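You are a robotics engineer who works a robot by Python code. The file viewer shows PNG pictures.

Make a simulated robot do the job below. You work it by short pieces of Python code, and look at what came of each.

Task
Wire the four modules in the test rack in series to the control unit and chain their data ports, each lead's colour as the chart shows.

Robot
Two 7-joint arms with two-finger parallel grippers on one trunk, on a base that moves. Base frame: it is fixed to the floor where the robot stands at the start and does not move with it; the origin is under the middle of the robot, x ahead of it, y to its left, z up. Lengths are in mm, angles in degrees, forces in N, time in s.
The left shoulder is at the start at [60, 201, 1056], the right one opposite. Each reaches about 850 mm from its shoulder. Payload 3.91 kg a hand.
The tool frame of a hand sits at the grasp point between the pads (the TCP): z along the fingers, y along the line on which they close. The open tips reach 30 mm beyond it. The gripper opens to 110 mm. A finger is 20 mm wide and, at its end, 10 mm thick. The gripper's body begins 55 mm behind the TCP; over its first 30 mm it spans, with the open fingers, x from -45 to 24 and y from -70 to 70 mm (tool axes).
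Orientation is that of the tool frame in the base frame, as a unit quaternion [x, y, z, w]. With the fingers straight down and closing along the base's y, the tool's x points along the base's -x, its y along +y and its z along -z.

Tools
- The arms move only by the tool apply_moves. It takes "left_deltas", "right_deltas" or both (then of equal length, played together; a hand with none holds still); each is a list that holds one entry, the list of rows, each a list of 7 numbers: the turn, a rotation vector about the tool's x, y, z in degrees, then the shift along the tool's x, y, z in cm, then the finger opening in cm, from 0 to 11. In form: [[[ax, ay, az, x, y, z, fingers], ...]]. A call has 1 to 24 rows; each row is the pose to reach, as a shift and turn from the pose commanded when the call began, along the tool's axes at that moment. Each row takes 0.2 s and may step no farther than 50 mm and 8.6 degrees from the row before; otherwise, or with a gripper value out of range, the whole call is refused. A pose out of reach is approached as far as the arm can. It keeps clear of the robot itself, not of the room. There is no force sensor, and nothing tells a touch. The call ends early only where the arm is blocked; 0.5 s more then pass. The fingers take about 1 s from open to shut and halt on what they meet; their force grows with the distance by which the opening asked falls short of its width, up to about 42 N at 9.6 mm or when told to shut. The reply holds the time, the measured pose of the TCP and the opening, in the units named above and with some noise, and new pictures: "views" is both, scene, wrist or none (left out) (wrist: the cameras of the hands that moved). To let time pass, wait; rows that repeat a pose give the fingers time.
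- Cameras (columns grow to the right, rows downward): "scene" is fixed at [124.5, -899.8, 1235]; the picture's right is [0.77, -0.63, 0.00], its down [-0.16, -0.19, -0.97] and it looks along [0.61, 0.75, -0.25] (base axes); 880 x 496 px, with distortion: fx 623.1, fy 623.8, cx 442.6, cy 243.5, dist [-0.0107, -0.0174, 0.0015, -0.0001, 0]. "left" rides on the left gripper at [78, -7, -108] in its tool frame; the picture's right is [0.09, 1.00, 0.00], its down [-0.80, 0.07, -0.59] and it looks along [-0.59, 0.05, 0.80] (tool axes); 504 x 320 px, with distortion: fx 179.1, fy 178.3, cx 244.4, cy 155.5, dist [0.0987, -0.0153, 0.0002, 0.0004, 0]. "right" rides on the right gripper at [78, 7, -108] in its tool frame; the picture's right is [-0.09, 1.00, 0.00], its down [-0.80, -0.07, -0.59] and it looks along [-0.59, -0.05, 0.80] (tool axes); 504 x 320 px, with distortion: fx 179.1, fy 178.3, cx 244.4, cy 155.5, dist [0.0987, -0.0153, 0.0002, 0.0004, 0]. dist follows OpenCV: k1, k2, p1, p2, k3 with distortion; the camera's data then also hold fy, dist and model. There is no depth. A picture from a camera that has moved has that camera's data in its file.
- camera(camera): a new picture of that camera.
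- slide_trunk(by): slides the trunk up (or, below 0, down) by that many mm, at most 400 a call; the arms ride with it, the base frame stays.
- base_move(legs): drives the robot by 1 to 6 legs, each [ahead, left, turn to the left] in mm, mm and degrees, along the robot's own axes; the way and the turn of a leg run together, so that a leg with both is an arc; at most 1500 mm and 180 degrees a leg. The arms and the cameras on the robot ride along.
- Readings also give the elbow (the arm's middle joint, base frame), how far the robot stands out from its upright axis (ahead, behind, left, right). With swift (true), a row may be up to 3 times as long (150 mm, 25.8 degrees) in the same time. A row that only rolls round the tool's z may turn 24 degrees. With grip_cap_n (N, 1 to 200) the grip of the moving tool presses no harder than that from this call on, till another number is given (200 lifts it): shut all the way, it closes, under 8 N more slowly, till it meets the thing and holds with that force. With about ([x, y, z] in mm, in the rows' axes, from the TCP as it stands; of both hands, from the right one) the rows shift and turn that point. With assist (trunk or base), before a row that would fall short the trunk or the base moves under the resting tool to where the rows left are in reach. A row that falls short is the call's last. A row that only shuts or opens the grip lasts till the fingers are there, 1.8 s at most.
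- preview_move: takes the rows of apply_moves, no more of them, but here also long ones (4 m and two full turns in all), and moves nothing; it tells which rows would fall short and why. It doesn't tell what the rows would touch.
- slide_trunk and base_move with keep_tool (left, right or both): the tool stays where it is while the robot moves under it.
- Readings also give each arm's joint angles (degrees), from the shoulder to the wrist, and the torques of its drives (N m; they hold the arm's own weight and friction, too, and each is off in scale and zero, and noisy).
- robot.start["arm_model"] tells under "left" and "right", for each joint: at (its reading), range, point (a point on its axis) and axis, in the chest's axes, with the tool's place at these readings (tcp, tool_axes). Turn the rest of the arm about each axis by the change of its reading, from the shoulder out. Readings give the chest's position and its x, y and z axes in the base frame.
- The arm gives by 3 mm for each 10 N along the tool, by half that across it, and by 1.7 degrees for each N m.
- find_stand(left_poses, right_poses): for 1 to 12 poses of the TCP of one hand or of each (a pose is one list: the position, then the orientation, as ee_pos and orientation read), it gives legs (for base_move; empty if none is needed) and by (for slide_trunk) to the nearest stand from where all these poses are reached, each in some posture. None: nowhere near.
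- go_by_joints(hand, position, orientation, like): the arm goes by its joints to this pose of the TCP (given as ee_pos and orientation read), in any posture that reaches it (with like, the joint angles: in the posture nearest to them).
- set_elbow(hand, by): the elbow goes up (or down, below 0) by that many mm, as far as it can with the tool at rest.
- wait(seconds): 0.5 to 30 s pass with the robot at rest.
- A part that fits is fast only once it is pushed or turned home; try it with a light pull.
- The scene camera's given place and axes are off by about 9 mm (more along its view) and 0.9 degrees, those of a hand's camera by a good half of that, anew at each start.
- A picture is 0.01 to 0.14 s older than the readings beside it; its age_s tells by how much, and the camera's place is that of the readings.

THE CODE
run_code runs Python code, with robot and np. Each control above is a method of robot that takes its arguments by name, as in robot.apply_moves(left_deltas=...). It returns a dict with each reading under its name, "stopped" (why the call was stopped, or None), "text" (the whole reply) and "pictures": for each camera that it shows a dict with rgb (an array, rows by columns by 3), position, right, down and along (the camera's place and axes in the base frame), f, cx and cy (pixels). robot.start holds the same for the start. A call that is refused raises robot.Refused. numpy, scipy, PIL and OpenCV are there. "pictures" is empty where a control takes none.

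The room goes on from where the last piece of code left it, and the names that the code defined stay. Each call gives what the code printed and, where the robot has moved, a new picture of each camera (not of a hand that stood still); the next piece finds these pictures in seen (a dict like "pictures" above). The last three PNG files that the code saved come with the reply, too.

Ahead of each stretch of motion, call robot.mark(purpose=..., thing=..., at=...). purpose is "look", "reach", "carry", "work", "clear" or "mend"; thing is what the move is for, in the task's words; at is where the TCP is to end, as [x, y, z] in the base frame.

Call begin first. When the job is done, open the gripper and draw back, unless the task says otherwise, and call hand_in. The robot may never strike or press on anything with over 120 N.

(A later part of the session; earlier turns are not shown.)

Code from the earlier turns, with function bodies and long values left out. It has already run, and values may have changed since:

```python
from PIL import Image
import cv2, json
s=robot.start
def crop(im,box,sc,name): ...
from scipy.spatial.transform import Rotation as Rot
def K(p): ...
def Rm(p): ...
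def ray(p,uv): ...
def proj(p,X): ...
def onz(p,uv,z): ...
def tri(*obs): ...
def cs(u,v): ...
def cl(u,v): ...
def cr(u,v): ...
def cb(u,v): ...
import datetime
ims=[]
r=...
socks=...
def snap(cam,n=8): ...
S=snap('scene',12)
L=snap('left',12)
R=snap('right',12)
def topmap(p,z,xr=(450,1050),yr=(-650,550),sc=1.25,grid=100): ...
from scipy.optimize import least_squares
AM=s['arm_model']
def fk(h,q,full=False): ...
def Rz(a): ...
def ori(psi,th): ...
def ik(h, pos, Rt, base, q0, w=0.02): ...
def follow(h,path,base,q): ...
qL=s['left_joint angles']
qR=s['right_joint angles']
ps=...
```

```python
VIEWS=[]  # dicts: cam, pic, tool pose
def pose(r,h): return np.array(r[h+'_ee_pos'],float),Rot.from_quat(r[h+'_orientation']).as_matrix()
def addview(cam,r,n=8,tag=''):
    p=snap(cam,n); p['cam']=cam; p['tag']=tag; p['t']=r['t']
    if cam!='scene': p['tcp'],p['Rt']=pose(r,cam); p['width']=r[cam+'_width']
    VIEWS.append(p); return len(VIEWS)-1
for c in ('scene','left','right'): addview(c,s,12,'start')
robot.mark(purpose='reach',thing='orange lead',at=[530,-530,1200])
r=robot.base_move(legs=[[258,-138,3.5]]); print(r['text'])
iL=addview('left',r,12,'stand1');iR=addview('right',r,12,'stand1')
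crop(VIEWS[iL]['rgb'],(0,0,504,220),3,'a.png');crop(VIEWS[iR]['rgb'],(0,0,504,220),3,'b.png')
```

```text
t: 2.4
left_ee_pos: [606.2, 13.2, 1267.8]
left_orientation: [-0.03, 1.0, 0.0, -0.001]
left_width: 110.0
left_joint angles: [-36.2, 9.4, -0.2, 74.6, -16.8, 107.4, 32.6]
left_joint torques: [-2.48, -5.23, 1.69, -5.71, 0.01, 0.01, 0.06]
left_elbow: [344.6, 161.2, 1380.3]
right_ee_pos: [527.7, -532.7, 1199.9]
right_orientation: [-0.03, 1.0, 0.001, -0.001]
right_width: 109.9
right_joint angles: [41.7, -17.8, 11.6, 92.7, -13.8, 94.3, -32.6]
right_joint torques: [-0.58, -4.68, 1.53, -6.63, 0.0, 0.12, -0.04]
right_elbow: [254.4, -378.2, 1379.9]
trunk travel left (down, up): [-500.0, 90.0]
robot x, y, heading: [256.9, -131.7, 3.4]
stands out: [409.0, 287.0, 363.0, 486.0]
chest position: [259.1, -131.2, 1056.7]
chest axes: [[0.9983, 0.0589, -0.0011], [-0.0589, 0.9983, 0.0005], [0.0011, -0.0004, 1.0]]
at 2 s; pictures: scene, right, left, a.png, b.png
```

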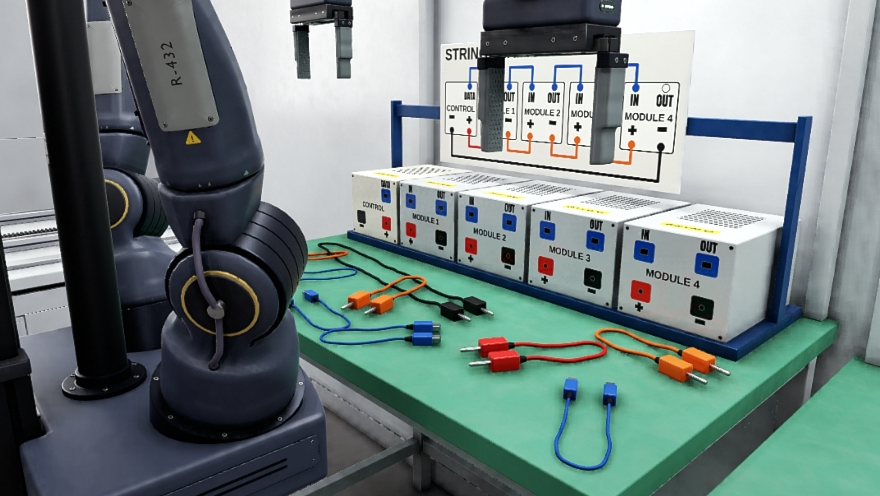

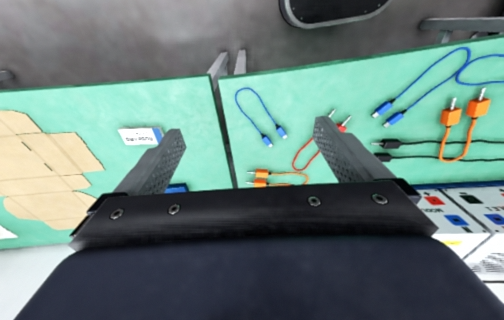

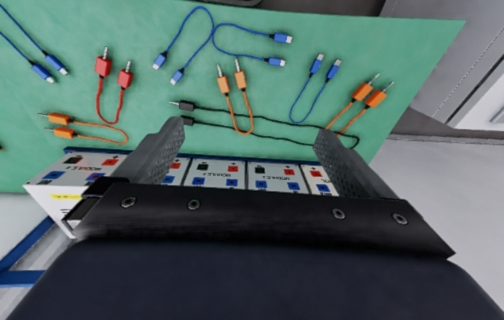

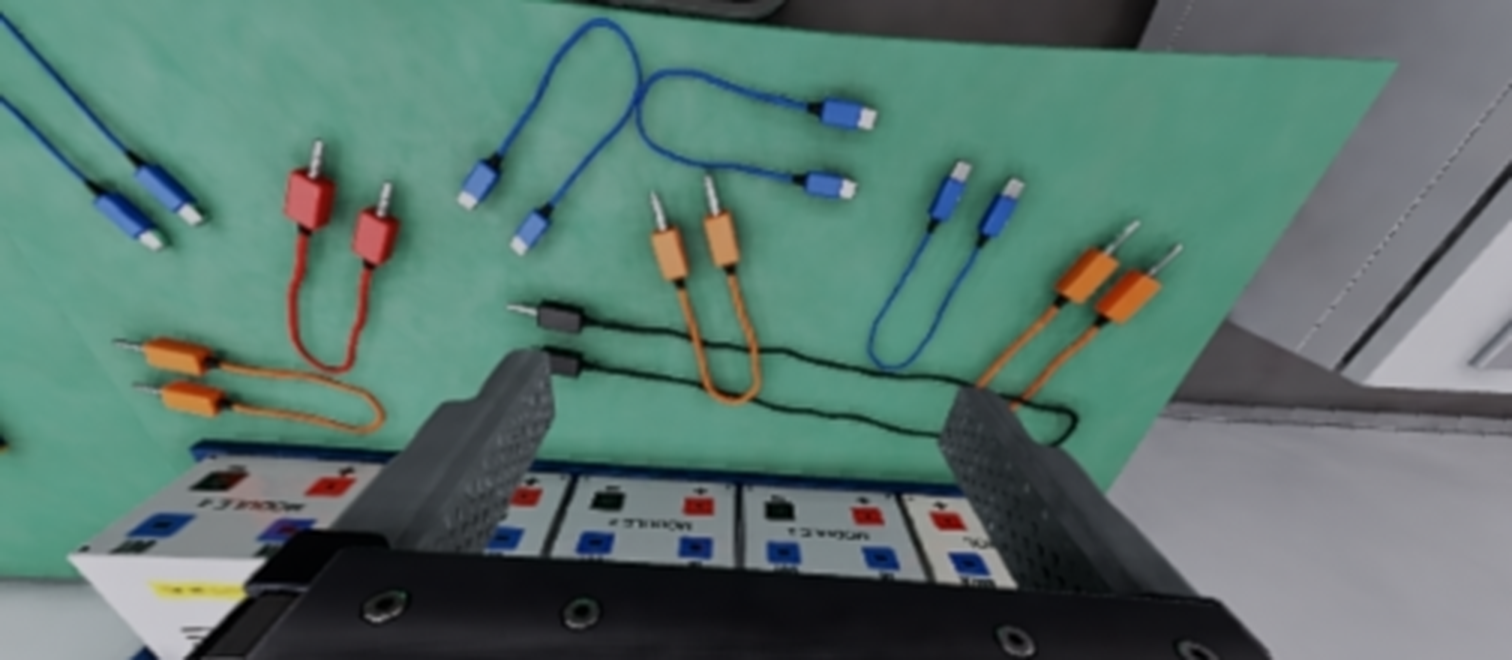

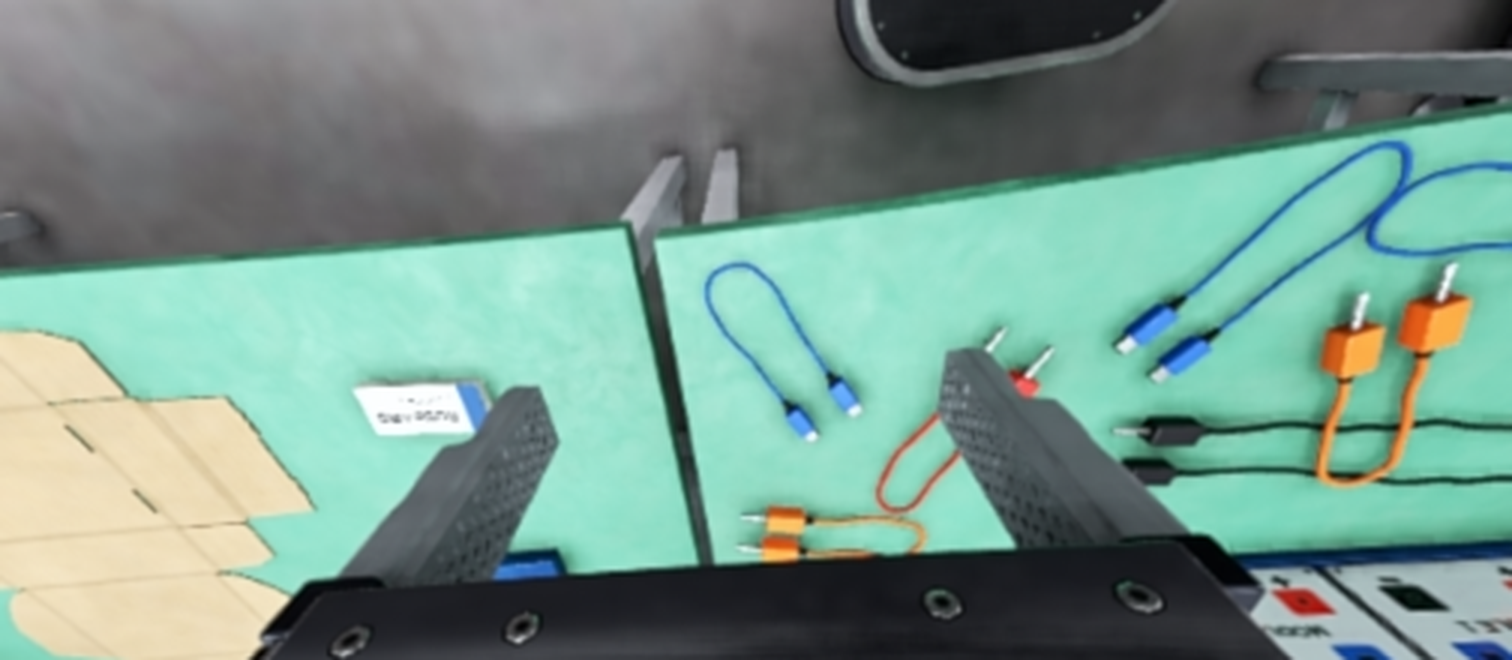

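```python
open('/workdir/runs/start0/ba.py','w').write(r'''
import numpy as np, cv2
from scipy.spatial.transform import Rotation as Rot
def Rm(p):
    M=np.array([p['right'],p['down'],p['along']],float)
    u,_,vt=np.linalg.svd(M); return u@vt
def rv(v):
    v=np.radians(np.asarray(v,float)); t=np.linalg.norm(v)
    if t<1e-12: return np.eye(3)
    k=v/t;Kx=np.array([[0,-k[2],k[1]],[k[2],0,-k[0]],[-k[1],k[0],0]])
    return np.eye(3)+np.sin(t)*Kx+(1-np.cos(t))*Kx@Kx
def Rz(a):
    a=np.radians(a);c,s=np.cos(a),np.sin(a);return np.array([[c,-s,0],[s,c,0],[0,0,1.]])
def pix(p,c):
    x=c[:,0]/c[:,2];y=c[:,1]/c[:,2];r2=x*x+y*y;k1,k2,p1,p2,k3=p['dist']
    f=1+k1*r2+k2*r2*r2
    return np.stack([p['f']*(x*f+2*p1*x*y+p2*(r2+2*x*x))+p['cx'],p['fy']*(y*f+p1*(r2+2*y*y)+2*p2*x*y)+p['cy']],1)
''')
exec(open('/workdir/runs/start0/ba.py').read())
PAR={};PRI={}   # value, (prior mean, sigma)
def par(n,v,sig,keep=True):
    v=np.array(v,float).ravel()
    if n not in PAR or not keep: PAR[n]=v.copy()
    PRI[n]=(v.copy(),np.ones(len(v))*np.array(sig,float))
par('cam_scene',[0]*6,[7,7,12,.7,.7,.7]);par('cam_left',[0]*6,[4,4,5,.45,.45,.45]);par('cam_right',[0]*6,[4,4,5,.45,.45,.45])
par('table',[852],20);par('rack',[965,15,3.5],[30,30,3]);par('sock',[200,105,50,115],[10,10,10,10]) # pitch, in-module spacing, heights over table
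par('dimP',[38,24,24],4);par('dimD',[28,18,13],4)
def campose(i):
    p=VIEWS[i]
    if 'Rm' not in p: p['Rm']=Rm(p)
    c=PAR['cam_'+p['cam']];Rc=p['Rm'];o=np.array(p['position'],float)
    k='v%d'%i
    if k in PAR:
        e=PAR[k];E=rv(e[3:]);o=p['tcp']+E@(o-p['tcp'])+e[:3];Rc=Rc@E.T
    return o+Rc.T@c[:3],rv(c[3:])@Rc
def cal(i):
    p=dict(VIEWS[i]);o,Rc=campose(i);p['position']=o;p['right'],p['down'],p['along']=Rc;return p
def prj(i,X):
    o,Rc=campose(i);return pix(VIEWS[i],(np.atleast_2d(X)-o)@Rc.T)
def sock(n):
    m='C1234'.index(n[0]);sp=PAR['sock'];left=n[1] in '+I'
    if m==0: left=(n[1]=='-')
    y=(2-m)*sp[0]+(sp[1]/2 if left else -sp[1]/2);z=PAR['table'][0]+(sp[2] if n[1] in '+-' else sp[3])
    rk=PAR['rack'];e=PAR.get('s'+n,np.zeros(3))
    return np.array([rk[0],rk[1],0])+Rz(rk[2])@(np.array([0,y,z])+e)
def plugc(n):
    v=PAR['p_'+n];d=PAR['dimD' if n[0]=='b' else 'dimP'];return np.array([v[0],v[1],PAR['table'][0]+d[2]/2])
init=dict(b2n=(560,90,90),b2f=(606,88,90),b1r=(606,197,180),b1l=(610,243,180),o1r=(657,343,160),o1l=(673,389,160),o2l=(664,5,203),o2r=(685,-39,203),rl=(711,-292,155),rr=(690,-336,155),o3n=(857,-498,-90),o3f=(905,-505,-90),b4l=(703,-443,33),b4r=(730,-483,33),b3l=(680,-150,-35),b3r=(640,-180,-35),kn=(760,-130,-90),kf=(808,-130,-90))
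for n,v in init.items(): par('p_'+n,v,[60,60,15])
for i in range(1,5): par('v%d'%i,[0]*6,[.5,.5,.4,.06,.06,.06])
c3=lambda u,v:((u+.5)/3-.5,(v+.5)/3-.5)
PT=[]
for n,uv in dict(b2n=(156,227),b2f=(226,212),b1r=(155,174),b1l=(135,156),o1r=(128,112),o2l=(361,223),o2r=(426,235),rl=(737,354),rr=(769,395),o3n=(1246,414),o3f=(1312,392),b4l=(953,472),b4r=(1063,487),b3l=(538,298),b3r=(537,333),kn=(621,255),kf=(685,240)).items(): PT.append((0,n,cs(*uv)))
for n,uv in socks.items(): PT.append((0,n,cb(*uv)))
for n,uv in dict(b2n=(913,236),b2f=(908,286),b1r=(1036,293),b1l=(1090,303),o1r=(1194,346),o1l=(1240,366),o2l=(814,331),o2r=(765,346),rl=(466,352),rr=(400,326),o3n=(274,461),o3f=(291,494),b4l=(261,331),b4r=(222,353)).items(): PT.append((1,n,cl(*uv)))
for n,uv in {'b2n':(1121,216),'b2f':(1083,271),'b1r':(1270,259),'b1l':(1352,263),'C+':(1273,590),'CD':(1366,681)}.items(): PT.append((2,n,cr(*uv)))
for n,uv in {'b4l':(165,186),'b4r':(123,217),'rr':(309,199),'rl':(375,236),'o3n':(177,356),'o3f':(192,399),'b3r':(481,181),'b3l':(532,230),'b2n':(843,114),'b2f':(826,186),'o2l':(720,238),'o2r':(669,254),'b1r':(948,199),'b1l':(1000,214),'o1r':(1086,276),'o1l':(1128,296),'kn':(559,317),'4-':(219,480),'4+':(331,486),'4O':(162,525),'2-':(608,500),'2+':(698,506),'2O':(595,543),'2I':(695,547),'1-':(779,511),'1+':(868,516),'1O':(784,552),'1I':(881,558),'C+':(946,521),'CD':(969,563)}.items(): PT.append((3,n,c3(*uv)))
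for n,uv in {'b4r':(799,420),'b4l':(843,395),'o3n':(785,520),'b3r':(1151,325),'b3l':(1183,357),'o2r':(1352,349),'o2l':(1434,323),'kn':(1171,431),'2+':(1302,602),'1-':(1412,597)}.items(): PT.append((4,n,c3(*uv)))
def solve(blocks,free=None,it=6,verbose=False):
    # blocks: list of (fun, [param names]); Gauss-Newton with priors
    names=[n for n in PAR if (free is None or n in free) and any(n in b[1] for b in blocks)]
    off={};N=0
    for n in names: off[n]=N;N+=len(PAR[n])
    for k in range(it):
        H=np.zeros((N,N));g=np.zeros(N)
        for n in names:
            m,sg=PRI[n];sl=slice(off[n],off[n]+len(m));H[sl,sl]+=np.diag(1/sg**2);g[sl]+=(PAR[n]-m)/sg**2
        for f,ns,*rest in blocks:
            ns=[n for n in ns if n in off]
            if not ns: continue
            r0=f();cols=[];idx=[]
            for n in ns:
                for j in range(len(PAR[n])):
                    PAR[n][j]+=1e-3;cols.append((f()-r0)/1e-3);PAR[n][j]-=1e-3;idx.append(off[n]+j)
            J=np.array(cols).T
            c,wt=rest if rest else (3.,1.)
            w=wt/(1+(r0/c)**2)
            H[np.ix_(idx,idx)]+=J.T@(J*w[:,None]);g[idx]+=J.T@(r0*w)
        d=-np.linalg.solve(H,g)
        for n in names: PAR[n]+=d[off[n]:off[n]+len(PAR[n])]
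        if np.abs(d).max()<.01: break
    C=np.sqrt(np.diag(np.linalg.inv(H)))
    return {n:C[off[n]:off[n]+len(PAR[n])] for n in names}
def ptblock(i,n,uv,sg=.5):
    base=['cam_'+VIEWS[i]['cam'],'v%d'%i,'table']
    if 'p_'+n in PAR: return (lambda:(prj(i,plugc(n))[0]-uv)/sg,base+['p_'+n],4.,1.)
    return (lambda:(prj(i,sock(n))[0]-uv)/sg*1.5,base+['rack','sock'],4.,1.)
B=[ptblock(*x) for x in PT]
sd=solve(B,it=25)
np.set_printoptions(precision=2)
for n in sd: print(n,PAR[n],sd[n])
print([(x[0],x[1],b[0]().round(1).tolist()) for x,b in zip(PT,B) if np.abs(b[0]()).max()>2])
```

```text
cam_scene [-0.96  2.   -1.64  0.05  0.71  0.46] [3.83 3.33 4.   0.1  0.18 0.1 ]
cam_left [ 0.33 -0.04  0.91  0.25  0.05 -0.12] [2.91 2.87 3.35 0.19 0.12 0.15]
cam_right [ 0.19  1.79  0.08 -0.1   0.5  -0.38] [3.05 2.9  3.5  0.19 0.2  0.17]
table [853.66] [3.42]
rack [930.64 -30.49   3.89] [3.42 3.07 0.18]
sock [190.96 100.44  64.56 130.05] [0.63 0.44 0.61 0.67]
p_b2n [556.51  91.59  90.  ] [ 3.25  2.93 15.  ]
p_b2f [604.89  90.59  90.  ] [ 3.29  2.97 15.  ]
p_b1r [602.77 195.7  180.  ] [ 3.39  3.08 15.  ]
p_b1l [609.2  243.61 180.  ] [ 3.45  3.16 15.  ]
p_o1r [646.84 340.1  160.  ] [ 3.64  3.38 15.  ]
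p_o1l [660.61 386.79 160.  ] [ 3.77  3.48 15.  ]
p_o2l [656.43   7.78 203.  ] [ 3.24  2.96 15.  ]
p_o2r [676.28 -36.03 203.  ] [ 3.22  2.93 15.  ]
p_rl [ 705.07 -286.96  155.  ] [ 3.23  2.94 15.  ]
p_rr [ 684.82 -331.23  155.  ] [ 3.22  2.95 15.  ]
p_o3n [ 850.65 -491.14  -90.  ] [ 3.51  3.18 15.  ]
p_o3f [ 898.79 -497.91  -90.  ] [ 3.61  3.26 15.  ]
p_b4l [ 698.31 -438.24   33.  ] [ 3.27  3.01 15.  ]
p_b4r [ 726.07 -478.3    33.  ] [ 3.32  3.07 15.  ]
p_b3l [ 676.51 -154.72  -35.  ] [ 3.19  2.88 15.  ]
p_b3r [ 646.09 -192.9   -35.  ] [ 3.15  2.85 15.  ]
p_kn [ 750.23 -137.06  -90.  ] [ 3.29  2.95 15.  ]
p_kf [ 796.51 -142.34  -90.  ] [ 3.8   3.57 15.  ]
v1 [-0.14  0.03 -0.1  -0.    0.03  0.01] [0.48 0.48 0.39 0.05 0.06 0.05]
v2 [ 0.04 -0.09 -0.08 -0.03  0.02 -0.02] [0.49 0.49 0.39 0.05 0.06 0.05]
v3 [ 0.14 -0.02  0.1   0.   -0.03 -0.01] [0.48 0.47 0.39 0.05 0.06 0.05]
v4 [-0.02  0.09  0.09  0.03 -0.02  0.01] [0.48 0.49 0.39 0.05 0.06 0.05]
[(0, 'rr', [-1.2, -2.5]), (0, 'b4r', [0.4, 2.0])]
at 2 s; pictures: none, as the robot has not moved
```

```python
from scipy.ndimage import map_coordinates
par('sq',[28,28],3)
for n in socks: par('s'+n,[0,0,0],[.05,.3,.05])
CORN=np.array([[x,y,z] for x in(-.5,.5) for y in(-.5,.5) for z in(-.5,.5)])
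def cls(c):
    r,g,b=c[...,0],c[...,1],c[...,2];mx=c.max(-1);mn=c.min(-1)
    return dict(o=(r>g*1.15)&(r>b*1.6)&(r>70),r=(r>g*1.45)&(r>b*1.35)&(r>50),b=(b>r*1.35)&(b>g*1.12)&(b>45),k=(mx<95),g=(g>r*1.1)&(g>b*1.02)&(g>45),w=(mn>85)&(mx-mn<.25*mx))
def samp(im,P): return np.stack([map_coordinates(im[...,k],[P[...,1],P[...,0]],order=1,mode='nearest') for k in range(3)],-1)
def edges(i,P,Nn,cin,cout,rng=2.5,hw=1.6):
    im=VIEWS[i]['f32'];ts=np.arange(-rng-hw,rng+hw+.01,.1);k=int(round(hw/.1))
    prof=samp(im,P[:,None,:]+ts[None,:,None]*Nn[:,None,:]);ok=np.zeros(len(P),bool);M=P.copy();H,W=im.shape[:2]
    for j in range(len(P)):
        if not(3<P[j,0]<W-4 and 3<P[j,1]<H-4): continue
        a=prof[j,:-2*k];b=prof[j,2*k:];ca=cls(a);cb_=cls(b)
        good=ca[cin]&np.any([cb_[c] for c in cout],0)&~cb_[cin]
        if not good.any(): continue
        pr=prof[j]
        if cin in 'or': ft=pr[:,0]-pr[:,1] if 'g' in cout else -pr[:,1]
        elif cin=='b': ft=pr[:,2]-pr[:,1] if 'g' in cout else -pr[:,0]-pr[:,1]
        else: ft=-pr[:,1]
        gr=(ft[k-6:len(ft)-k-6]-ft[k+6:len(ft)-k+6])*good
        m=int(np.argmax(gr))
        if gr[m]<10: continue
        seg=ft[m:m+2*k+1];half=(seg[:4].mean()+seg[-4:].mean())/2
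        cr_=np.where((seg[:-1]>=half)&(seg[1:]<half))[0]
        if not len(cr_): continue
        c=cr_[np.argmin(abs(cr_-k))];t=ts[m+c]+.1*(seg[c]-half)/(seg[c]-seg[c+1])
        M[j]=P[j]+t*Nn[j];ok[j]=True
    return M,ok
def colour(n): return n[0]
def plugfun(n):
    dn='dimD' if n[0]=='b' else 'dimP'
    def X(U):
        v=PAR['p_'+n];return plugc(n)+(U*PAR[dn])@Rz(v[2]).T
    return X,['p_'+n,dn,'table']
def boxsamples(i,X,step=1.5):
    pc=prj(i,X(CORN));hull=cv2.convexHull(pc.astype(np.float32),returnPoints=False)[:,0];U=[];Nn=[];cen=pc.mean(0)
    for a,b in zip(hull,np.roll(hull,-1)):
        if np.abs(CORN[a]-CORN[b]).sum()>1.01: continue
        d=pc[b]-pc[a];l=np.linalg.norm(d)
        if l<3.5: continue
        nn=np.array([d[1],-d[0]])/l
        if nn@((pc[a]+pc[b])/2-cen)<0: nn=-nn
        m=min(.4,max(.15,1.5/l))
        for t in np.linspace(m,1-m,int(min(12,max(2,l/step)))): U.append(CORN[a]*(1-t)+CORN[b]*t);Nn.append(nn)
    return np.array(U),np.array(Nn)
OBS={}
def mkblock(i,X,ns,U,M,Nn,sg,neff=6):
    bn='bias_%s'%VIEWS[i]['cam']
    f=lambda:(np.einsum('ij,ij->i',prj(i,X(U))-M,Nn)+PAR[bn][0])/sg
    return (f,ns+['cam_'+VIEWS[i]['cam'],'v%d'%i,bn],2.,min(1.,neff/len(U)),)
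for c in('scene','left','right'): par('bias_'+c,[0],.2)
DBG={}
def infront(i,Xc):
    o,Rc=campose(i);c=(Xc-o)@Rc.T
    if c[2]<20 or np.hypot(c[0],c[1])/c[2]>1.75: return False
    u=prj(i,Xc)[0];H,W=VIEWS[i]['f32'].shape[:2];return 0<u[0]<W and 0<u[1]<H
def obsplug(i,n,rng=2.5,minfrac=.45):
    X,ns=plugfun(n);OBS.pop((i,n),None)
    if not infront(i,plugc(n)): return
    U,Nn=boxsamples(i,X)
    if len(U)<4: return
    M,ok=edges(i,prj(i,X(U)),Nn,colour(n),'g',rng)
    if ok.mean()<minfrac: return
    OBS[(i,n)]=mkblock(i,X,ns,U[ok],M[ok],Nn[ok],.3);DBG[(i,n)]=M[ok];return ok.mean()
def sockcol(n): return 'b' if n[1] in 'IOD' else 'r' if n[1]=='+' else 'k'
def obssock(i,n,rng=2.5,minfrac=.7):
    OBS.pop((i,n),None)
    if not infront(i,sock(n)): return
    def X(U): return sock(n)+(U*PAR['sq'][0 if n[1] in '+-' else 1])@Rz(PAR['rack'][2]).T
    U=[];Nn=[];cen=prj(i,sock(n))[0]
    cs_=np.array([[0,-.5,-.5],[0,.5,-.5],[0,.5,.5],[0,-.5,.5]]);pc=prj(i,X(cs_))
    if cv2.contourArea(pc.astype(np.float32))<35: return
    for a in range(4):
        b=(a+1)%4;d=pc[b]-pc[a];l=np.linalg.norm(d);nn=np.array([d[1],-d[0]])/l
        if nn@((pc[a]+pc[b])/2-cen)<0: nn=-nn
        for t in np.linspace(.25,.75,6): U.append(cs_[a]*(1-t)+cs_[b]*t);Nn.append(nn)
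    U=np.array(U);Nn=np.array(Nn);M,ok=edges(i,prj(i,X(U)),Nn,sockcol(n),'w',rng)
    if ok.mean()<minfrac: return
    OBS[(i,n)]=mkblock(i,X,['rack','sock','table','sq','s'+n],U[ok],M[ok],Nn[ok],.2);DBG[(i,n)]=M[ok];return ok.mean()
def show(i,box=None,sc=3,name='a.png',boxes=(),pts=()):
    im=VIEWS[i]['rgb'];box=box or (0,0,im.shape[1],im.shape[0])
    I=np.array(Image.fromarray(im).crop(box).resize((int((box[2]-box[0])*sc),int((box[3]-box[1])*sc)),Image.BICUBIC))
    T=lambda u:tuple(np.round(((np.array(u)-box[:2]+.5)*sc-.5)*16).astype(int))
    for (j,n),M in DBG.items():
        if j==i and (j,n) in OBS:
            for m in M: cv2.circle(I,T(m),20,(255,255,0),-1,cv2.LINE_AA,4)
    for X in boxes:
        pc=prj(i,X(CORN))
        for a in range(8):
            for b in range(a):
                if np.abs(CORN[a]-CORN[b]).sum()<1.01: cv2.line(I,T(pc[a]),T(pc[b]),(255,255,255),1,cv2.LINE_AA,4)
    for P in pts: cv2.circle(I,T(prj(i,P)[0]),48,(255,0,255),1,cv2.LINE_AA,4)
    Image.fromarray(I).save(name)
for it in range(3):
    for i in range(5):
        for n in init: obsplug(i,n,3 if i==0 else 2)
        for n in socks: obssock(i,n,2)
    Bw=[(b[0],b[1],b[2],.1) for b in B] if it==0 else []
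    sd=solve(list(OBS.values())+Bw,it=5)
for n in sd:
    if not(n[0]=='s' and len(n)==3): print(n,PAR[n],sd[n])
print({k:round(float(np.sqrt(np.mean(b[0]()**2))),1) for k,b in OBS.items()})
show(0,(230,160,760,420),2.8,'a.png',[plugfun(n)[0] for n in init])
show(3,(0,0,420,200),3.6,'b.png',[plugfun(n)[0] for n in init])
```

```text
cam_scene [-2.58  1.01 -1.99  0.17  0.63  0.37] [3.4  3.01 3.62 0.06 0.14 0.06]
cam_left [-0.5   1.07  2.07 -0.    0.12 -0.12] [2.69 2.64 3.22 0.11 0.09 0.12]
cam_right [ 0.56  1.1   0.05 -0.15  0.62 -0.39] [2.88 2.71 3.29 0.11 0.13 0.13]
table [854.19] [3.18]
rack [929.03 -32.32   3.88] [3.07 2.86 0.14]
sock [190.3  100.07  63.06 128.14] [0.48 0.32 0.41 0.47]
dimP [38.74 20.95 18.98] [0.29 0.27 0.25]
dimD [29.09 14.72 12.88] [0.31 0.23 0.24]
p_b2n [555.64  88.33  88.56] [2.94 2.69 1.33]
p_b2f [603.76  86.93  88.21] [2.95 2.7  1.5 ]
p_b1r [601.8  192.41 171.6 ] [3.03 2.73 2.18]
p_b1l [609.25 239.84 171.96] [3.06 2.76 2.37]
p_o1r [646.16 337.51 161.17] [3.17 2.86 1.88]
p_o1l [660.1  383.78 162.04] [3.22 2.9  1.87]
p_o2l [656.3    7.61 203.78] [2.94 2.7  1.34]
p_o2r [675.69 -36.18 203.11] [2.94 2.7  1.31]
p_rl [ 703.65 -288.3   152.71] [2.95 2.76 1.27]
p_rr [ 683.32 -331.51  153.02] [2.95 2.77 1.31]
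p_o3n [ 850.11 -491.32  -97.18] [3.15 2.98 1.71]
p_o3f [ 898.15 -498.09  -97.39] [3.22 3.09 2.82]
p_b4l [ 696.48 -439.28   35.01] [3.01 2.85 0.94]
p_b4r [ 724.02 -478.9    33.75] [3.05 2.89 0.92]
p_b3l [ 674.44 -157.15  -37.21] [2.92 2.69 1.87]
p_b3r [ 644.59 -194.89  -38.42] [2.9  2.69 1.62]
p_kn [ 749.7  -137.81  -93.77] [2.96 2.76 1.52]
p_kf [ 796.93 -140.77  -95.35] [3.01 2.79 1.62]
v1 [-0.12  0.03 -0.03 -0.   -0.01  0.01] [0.47 0.47 0.37 0.05 0.05 0.05]
v2 [ 0.01 -0.2  -0.1  -0.04  0.   -0.02] [0.47 0.48 0.39 0.05 0.05 0.05]
v3 [ 0.15 -0.02  0.03  0.    0.01 -0.02] [0.47 0.46 0.36 0.05 0.05 0.05]
v4 [-0.01  0.2   0.11  0.04  0.    0.01] [0.47 0.48 0.39 0.05 0.05 0.05]
sq [30.77 31.15] [0.31 0.29]
bias_scene [0.34] [0.06]
bias_left [0.13] [0.04]
bias_right [0.08] [0.05]
{(0, 'b2n'): 0.9, (0, 'b2f'): 1.3, (0, 'b1r'): 2.0, (0, 'b1l'): 1.7, (0, 'o1r'): 2.1, (0, 'o1l'): 2.8, (0, 'o2l'): 0.7, (0, 'o2r'): 1.5, (0, 'rl'): 1.4, (0, 'rr'): 1.2, (0, 'o3n'): 0.8, (0, 'b4l'): 0.8, (0, 'b4r'): 1.1, (0, 'b3l'): 0.9, (0, 'b3r'): 0.6, (0, 'kn'): 3.4, (0, 'kf'): 1.7, (0, 'C-'): 1.6, (0, 'C+'): 1.0, (0, 'CD'): 1.7, (0, '1+'): 1.3, (0, '1-'): 2.1, (0, '1I'): 1.2, (0, '1O'): 1.5, (0, '2+'): 1.2, (0, '2-'): 1.8, (0, '2I'): 1.5, (0, '2O'): 1.7, (0, '3+'): 2.3, (0, '3-'): 2.3, (0, '3I'): 1.5, (0, '3O'): 2.4, (0, '4+'): 2.9, (0, '4-'): 3.8, (0, '4I'): 2.8, (0, '4O'): 3.4, (1, 'b2n'): 1.1, (1, 'b2f'): 1.2, (1, 'b1r'): 1.0, (1, 'b1l'): 0.9, (1, 'o1r'): 1.1, (1, 'o1l'): 0.5, (1, 'o2l'): 0.6, (1, 'o2r'): 0.6, (1, 'rl'): 0.8, (1, 'rr'): 0.9, (1, 'o3n'): 1.1, (1, 'o3f'): 0.9, (1, 'b4l'): 1.3, (1, 'b4r'): 1.2, (1, 'kf'): 1.6, (1, '4O'): 5.5, (2, 'b2n'): 1.6, (2, 'b2f'): 1.6, (2, 'b1r'): 1.8, (2, 'b1l'): 1.2, (2, 'C+'): 1.1, (2, 'CD'): 1.3, (3, 'b2n'): 1.0, (3, 'b2f'): 0.5, (3, 'b1r'): 0.7, (3, 'b1l'):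 1.0, (3, 'o1r'): 1.1, (3, 'o1l'): 0.9, (3, 'o2l'): 1.5, (3, 'o2r'): 1.3, (3, 'rl'): 0.8, (3, 'rr'): 0.8, (3, 'o3n'): 0.5, (3, 'o3f'): 0.6, (3, 'b4l'): 0.9, (3, 'b4r'): 0.8, (3, 'b3l'): 1.2, (3, 'b3r'): 0.9, (3, 'kn'): 0.6, (3, 'kf'): 0.8, (3, 'C+'): 1.8, (3, 'CD'): 1.8, (3, '1+'): 1.9, (3, '1-'): 4.0, (3, '1I'): 0.9, (3, '1O'): 1.8, (3, '2+'): 1.9, (3, '2-'): 4.3, (3, '2I'): 2.1, (3, '2O'): 1.4, (3, '4+'): 3.3, (3, '4-'): 3.7, (3, '4O'): 3.6, (4, 'o2l'): 1.2, (4, 'o2r'): 1.5, (4, 'o3n'): 0.7, (4, 'b4l'): 0.7, (4, 'b4r'): 0.7, (4, 'b3l'): 0.8, (4, 'b3r'): 0.6, (4, 'kn'): 2.2, (4, 'kf'): 1.4, (4, '1-'): 1.1, (4, '2+'): 1.4, (4, '2I'): 1.3}
at 2 s; pictures: a.png, b.png
```

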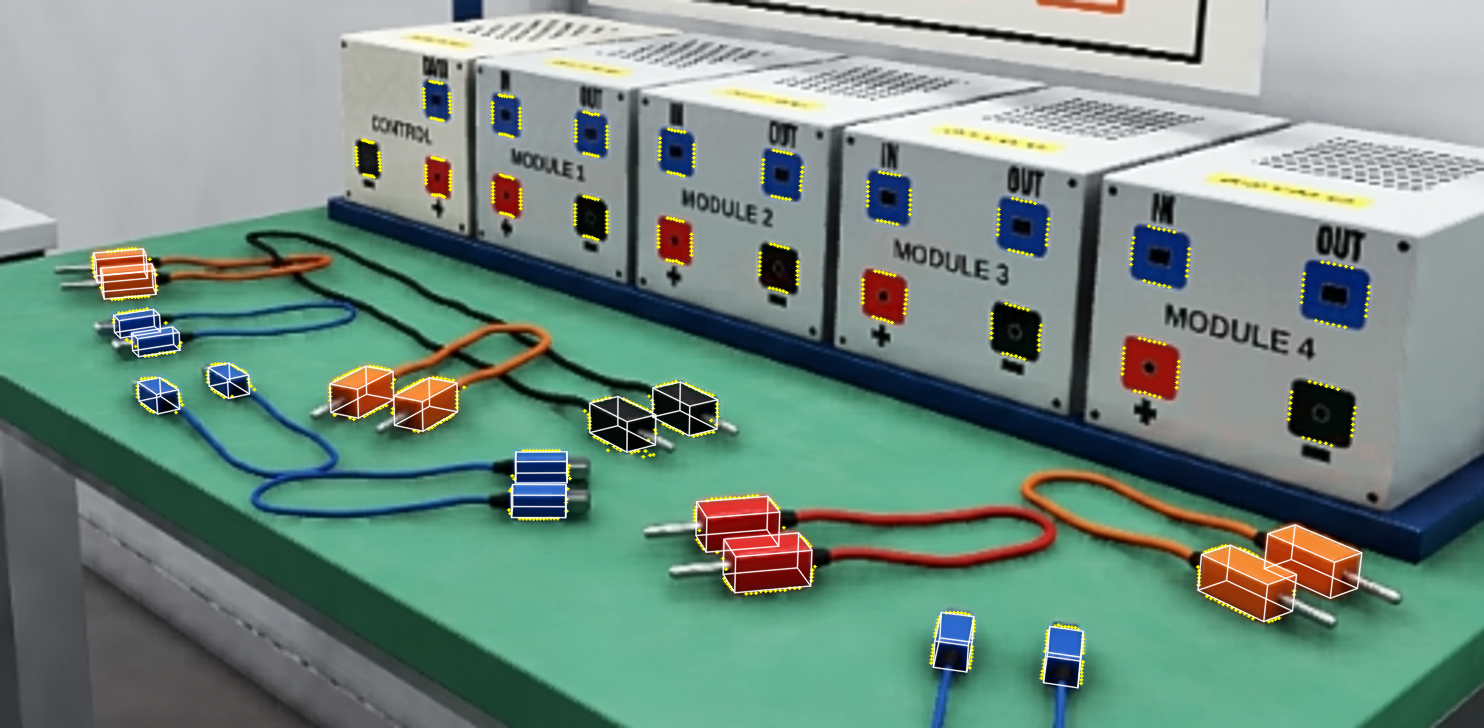

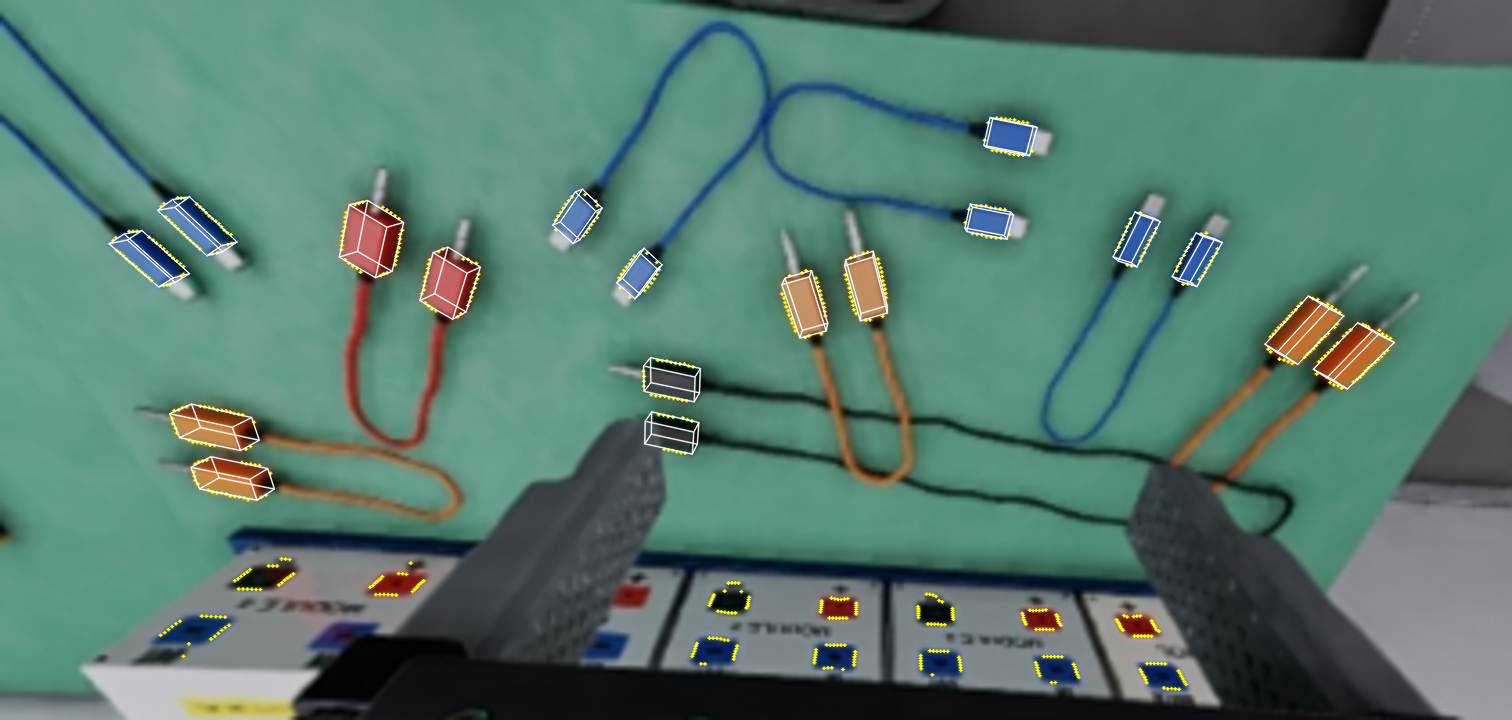

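```python
from scipy.interpolate import PchipInterpolator
def ori(psi,th,rho=0):
    c,s_=np.cos(np.radians(th)),np.sin(np.radians(th))
    z=np.array([s_,0,-c]);x=np.array([-c,0,-s_]);M=np.array([x,np.cross(z,x),z]).T
    return Rz(psi)@rv([rho,0,0])@M
last=r
ST={}  # commanded: x,y,z,psi,theta,rho,opening ; CMD: believed commanded pose
CMD={}
for h in('left','right'):
    p,Rt=pose(r,h);ST[h]=np.r_[p,3.4,0,0,110];CMD[h]=(p,Rt)
def mkpath(st,wps,v=42,w=7.8,ease=True,nmin=1):
    W=np.array([st]+[list(x) for x in wps],float)
    seg=[max(np.linalg.norm(b[:3]-a[:3])/v,np.linalg.norm(b[3:6]-a[3:6])/w,.05) for a,b in zip(W[:-1],W[1:])]
    t=np.r_[0,np.cumsum(seg)]
    f=PchipInterpolator(t,W) if len(W)>2 else (lambda u:W[0]+np.outer(u/t[-1],W[1]-W[0]))
    u=np.linspace(0,t[-1],400);D=f(u)
    ds=np.maximum(np.linalg.norm(np.diff(D[:,:3],axis=0),axis=1)/v,np.linalg.norm(np.diff(D[:,3:6],axis=0),axis=1)/w)+1e-9
    sl=np.r_[0,np.cumsum(ds)];T=sl[-1]
    if ease and T>1.2:
        n=int(np.ceil(T+1.0));wts=np.ones(n);wts[0]=.55;wts[-1]=.45
    else: n=max(nmin,int(np.ceil(T)));wts=np.ones(n)
    if n<nmin: wts=np.ones(nmin)
    return f(np.interp(np.cumsum(wts)/wts.sum()*T,sl,u))
def rows(h,path):
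    p0,R0_=CMD[h];out=[]
    for x in path:
        out.append([*np.degrees(Rot.from_matrix(R0_.T@ori(*x[3:6])).as_rotvec()),*(R0_.T@(x[:3]-p0)/10),float(np.clip(x[6]/10,0,11))])
    return [[[float(a) for a in row] for row in out]]
def rep(r,h):
    p,Rt=pose(r,h);e=np.degrees(Rot.from_matrix(Rt@ori(*ST[h][3:6]).T).as_rotvec())
    print(h,'t',r['t'],'pos',p,'err',p-ST[h][:3],'rot',e,'w',r[h+'_width'],'q',r[h+'_joint angles'],'tq',r[h+'_joint torques'],'stop',r['stopped'])
def play(paths,quiet=False,**kw):
    global last
    n=max(len(p) for p in paths.values())
    paths={h:np.array(list(p)+[p[-1]]*(n-len(p))) for h,p in paths.items()}
    k=int(np.ceil(n/24));cuts=np.linspace(0,n,k+1).round().astype(int)
    for a,b in zip(cuts[:-1],cuts[1:]):
        r=robot.apply_moves(**{h+'_deltas':rows(h,p[a:b]) for h,p in paths.items()},views='none',**kw);last=r
        for h,p in paths.items(): ST[h]=p[b-1].copy();CMD[h]=(p[b-1][:3].copy(),ori(*p[b-1][3:6]))
        if r['stopped']:
            print(r['text']);raise RuntimeError('stopped')
    if not quiet:
        for h in paths: rep(r,h)
    return r
def prev(h,wps,**kw):
    p=mkpath(ST[h],wps,**kw);idx=np.unique(np.linspace(0,len(p)-1,min(24,len(p))).round().astype(int))
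    r=robot.preview_move(**{h+'_deltas':rows(h,p[idx])});print(len(p),'rows:',r['text']);return r
def go(h,wps,v=42,w=7.8,nmin=1,**kw): return play({h:mkpath(ST[h],wps,v,w,nmin=nmin)},**kw)
def look(h,tag='',n=8):
    i=addview(h,last,n,tag);par('v%d'%i,[0]*6,[.35,.35,.35,.06,.06,.06]);return i
def looks(tag='',n=6): return addview('scene',last,n,tag)
wp=[(760,-470,1050,-25,25,0,70)]
prev('right',wp+[(860,-470,960,-97,25,0,40)])
robot.mark(purpose='reach',thing='orange lead',at=[760,-470,1050])
go('right',wp)
i=look('right','in1');j=looks();print(i,j)
show(i,None,3,'a.png',[plugfun(n)[0] for n in('o3n','o3f','rl','rr')],[sock(n) for n in socks if infront(i,sock(n))])
```

```text
18 rows: every row is in reach
right t 5.7 pos [ 759.6 -468.2 1049.9] err [-0.4  1.8 -0.1] rot [-0.13  0.06  0.  ] w 70.0 q [31.1, 11.0, 25.5, 102.6, -45.1, 47.6, 42.7] tq [-2.38, -10.87, 2.74, -5.92, -0.1, -0.37, -0.04] stop None
5 6
at 6 s; pictures: scene, right, a.png
```

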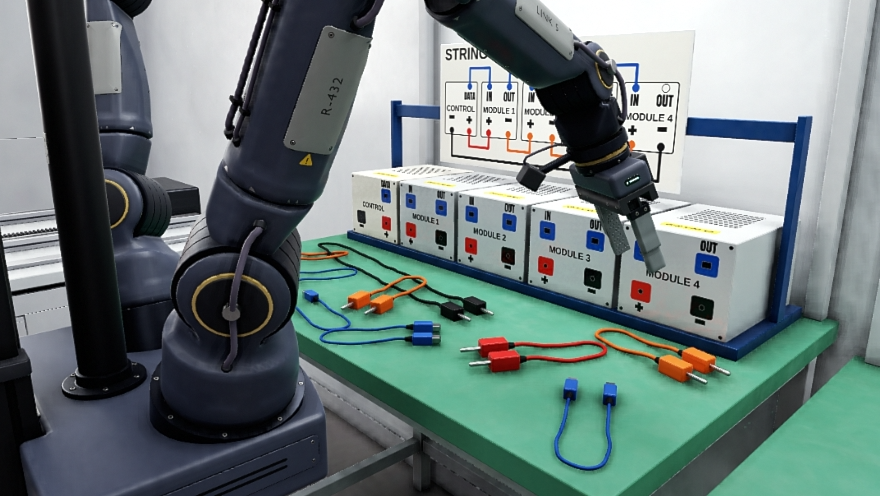

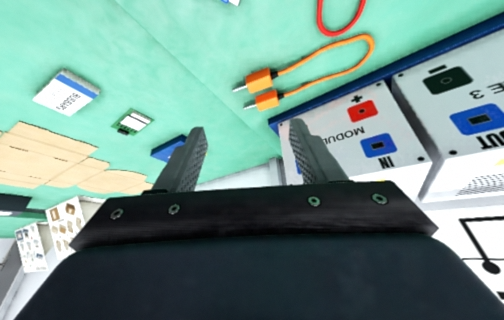

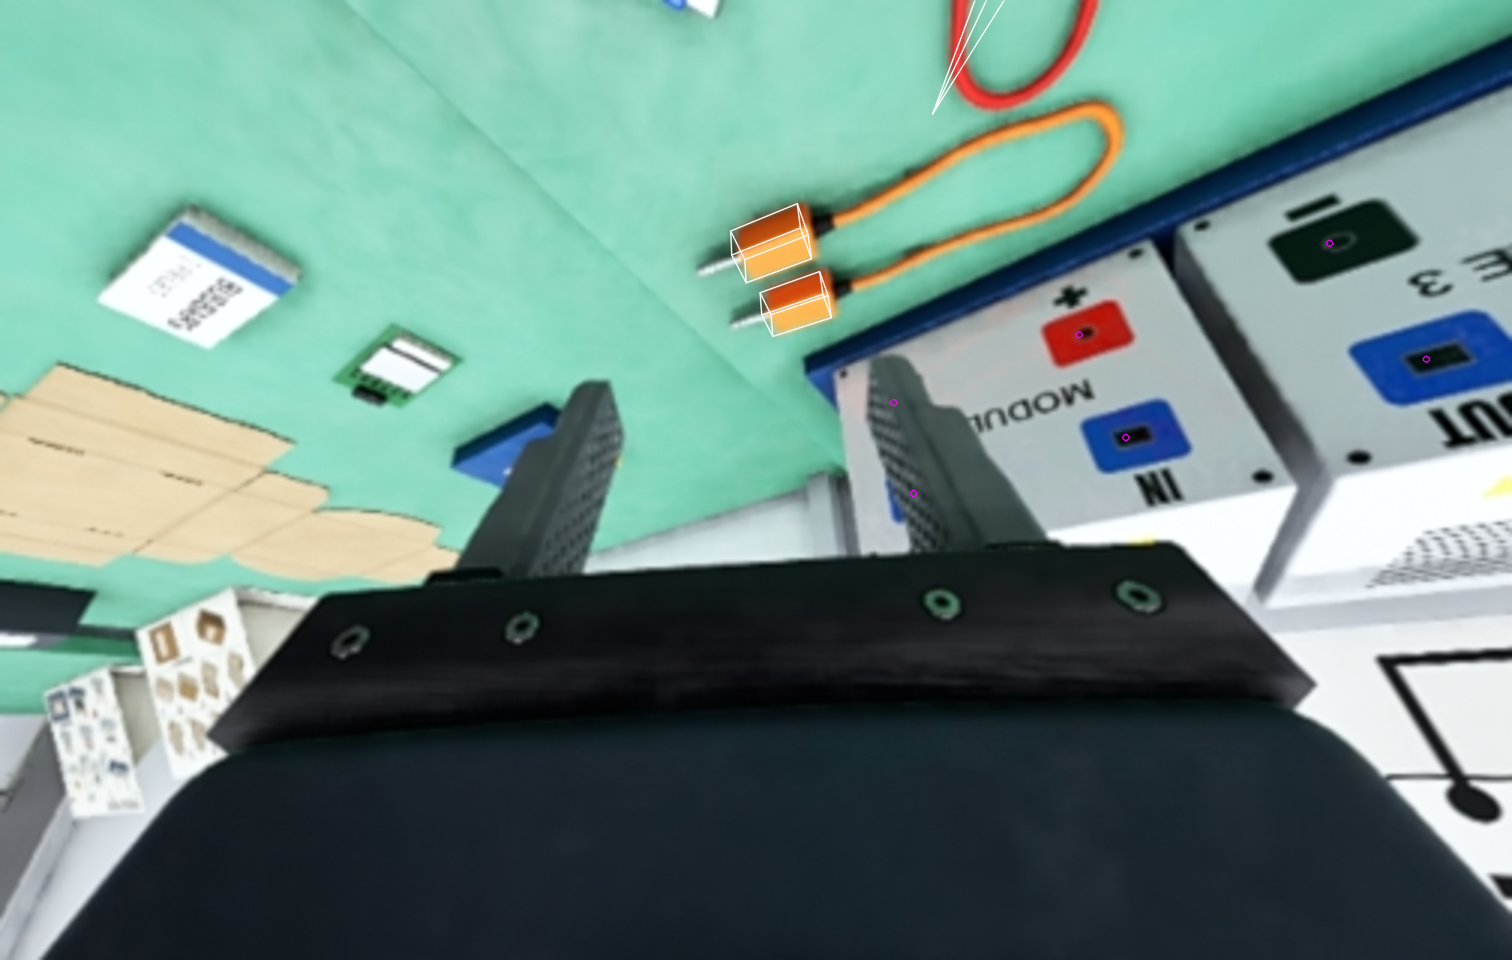

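```python
par('sq',[30,30,30,30,1],[2,2,2,2,1],keep=False)
def obssock(i,n,rng=2.5,minfrac=.7):
    OBS.pop((i,n),None)
    if not infront(i,sock(n)): return
    k=0 if n[1] in '+-' else 2
    def X(U): q=PAR['sq'];return sock(n)+(U*[q[4],q[k],q[k+1]])@Rz(PAR['rack'][2]).T
    U=[];Nn=[];cen=prj(i,sock(n))[0];o=Rz(PAR['rack'][2]).T@(campose(i)[0]-sock(n))
    cs_=np.array([[0,-.5,-.5],[0,.5,-.5],[0,.5,.5],[0,-.5,.5]]);pc=prj(i,X(cs_))
    if cv2.contourArea(pc.astype(np.float32))<60: return
    for a in range(4):
        b=(a+1)%4;d=pc[b]-pc[a];l=np.linalg.norm(d);nn=np.array([d[1],-d[0]])/l
        if nn@((pc[a]+pc[b])/2-cen)<0: nn=-nn
        mid=(cs_[a]+cs_[b]);back=1. if (o@mid)>15 else 0.
        for t in np.linspace(.25,.75,6): U.append(cs_[a]*(1-t)+cs_[b]*t+[back,0,0]);Nn.append(nn)
    U=np.array(U);Nn=np.array(Nn);M,ok=edges(i,prj(i,X(U)),Nn,sockcol(n),'w',rng)
    if ok.mean()<minfrac: return
    OBS[(i,n)]=mkblock(i,X,['rack','sock','table','sq','s'+n],U[ok],M[ok],Nn[ok],.2);DBG[(i,n)]=M[ok];return ok.mean()
def report(sd,names=None):
    for n in sd:
        if (names is None and not(n[0] in 's' and len(n)==3) and n[:2]!='p_' and n[0]!='v') or (names and n in names): print(n,PAR[n],sd[n])
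def rms(vs=None): print({k:round(float(np.sqrt(np.mean(b[0]()**2))),1) for k,b in OBS.items() if vs is None or k[0] in vs})
for i in range(1,5): par('v%d'%i,[0]*6,[1,1,.4,.06,.06,.06])
par('v5',[0]*6,[1,1,.4,.06,.06,.06])
for it in range(4):
    for i in range(5):
        for n in init:
            if not(i==0 and n[0]=='k'): obsplug(i,n,1.5)
        for n in socks: obssock(i,n,1.2)
    OBS.pop((0,'kn'),0);OBS.pop((0,'kf'),0);OBS.pop((1,'4O'),0);OBS.pop((1,'kf'),0)
    for n in('o3n','o3f'): obsplug(5,n,4 if it<2 else 1.5)
    for n in('4+','4I','3-','3O'): obssock(5,n,5 if it<2 else 1.5,.5)
    sd=solve(list(OBS.values()),it=5)
report(sd);report(sd,['p_o3n','p_o3f','v5']);rms([0,5])
def toolbox(p,Rt,lo,hi):
    lo=np.array(lo,float);hi=np.array(hi,float);return lambda U:p+((U+.5)*(hi-lo)+lo)@Rt.T
p,Rt=VIEWS[5]['tcp'],VIEWS[5]['Rt']
show(6,(490,90,700,290),5,'a.png',[toolbox(p,Rt,(-45,-70,-85),(24,70,-55)),toolbox(p,Rt,(-10,35,0),(10,45,30)),toolbox(p,Rt,(-10,-45,0),(10,-35,30))],[campose(5)[0]])
show(5,(170,0,504,200),4.5,'b.png',[toolbox(p,Rt,(-10,35,0),(10,45,30)),toolbox(p,Rt,(-10,-45,0),(10,-35,30))],[sock(n) for n in('4+','4I','3-','3O')])
show(6,(490,90,700,290),5,'c.png')
```

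```text
cam_scene [0.17 2.34 0.23 0.06 0.78 0.5 ] [2.25 2.9  2.56 0.05 0.13 0.05]
cam_left [-0.08  1.64  1.95  0.05 -0.01 -0.01] [2.7  2.43 2.17 0.1  0.09 0.11]
cam_right [ 0.25  2.02  1.26 -0.02  0.5  -0.24] [2.33 2.25 2.1  0.09 0.1  0.11]
table [853.57] [2.92]
rack [930.48 -29.87   4.01] [2.14 2.67 0.13]
sock [190.7  100.32  64.1  128.99] [0.53 0.33 0.4  0.48]
dimP [39.93 22.19 19.99] [0.27 0.26 0.24]
dimD [30.   15.9  13.77] [0.29 0.22 0.23]
sq [34.52 31.19 34.52 31.6   0.38] [0.21 0.22 0.2  0.2  0.26]
bias_scene [-0.05] [0.05]
bias_left [-0.18] [0.03]
bias_right [-0.2] [0.05]
p_o3n [ 853.19 -489.28  -97.57] [1.82 2.33 1.23]
p_o3f [ 901.04 -495.61  -96.97] [1.91 2.39 1.7 ]
v5 [-0.1  -0.24  0.01 -0.03 -0.   -0.  ] [0.92 0.88 0.38 0.05 0.06 0.05]
{(0, 'b2n'): 1.0, (0, 'b2f'): 1.4, (0, 'b1r'): 1.5, (0, 'b1l'): 1.5, (0, 'o1r'): 1.4, (0, 'o1l'): 0.4, (0, 'o2l'): 0.9, (0, 'o2r'): 0.8, (0, 'rl'): 1.4, (0, 'rr'): 1.3, (0, 'o3n'): 1.0, (0, 'b4l'): 0.8, (0, 'b4r'): 0.9, (0, 'b3l'): 0.6, (0, 'b3r'): 0.4, (0, 'C-'): 0.7, (0, 'C+'): 0.7, (0, 'CD'): 0.7, (0, '1+'): 0.5, (0, '1-'): 0.9, (0, '1I'): 0.5, (0, '1O'): 0.5, (0, '2+'): 0.7, (0, '2-'): 0.5, (0, '2I'): 0.5, (0, '2O'): 0.5, (0, '3+'): 0.6, (0, '3-'): 0.7, (0, '3I'): 0.7, (0, '3O'): 0.5, (0, '4+'): 0.7, (0, '4-'): 0.4, (0, '4I'): 0.4, (0, '4O'): 0.6, (5, 'o3n'): 0.8, (5, 'o3f'): 0.9, (5, '4+'): 0.6, (5, '4I'): 0.4, (5, '3-'): 0.8, (5, '3O'): 0.4}
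at 6 s; pictures: a.png, b.png, c.png
```

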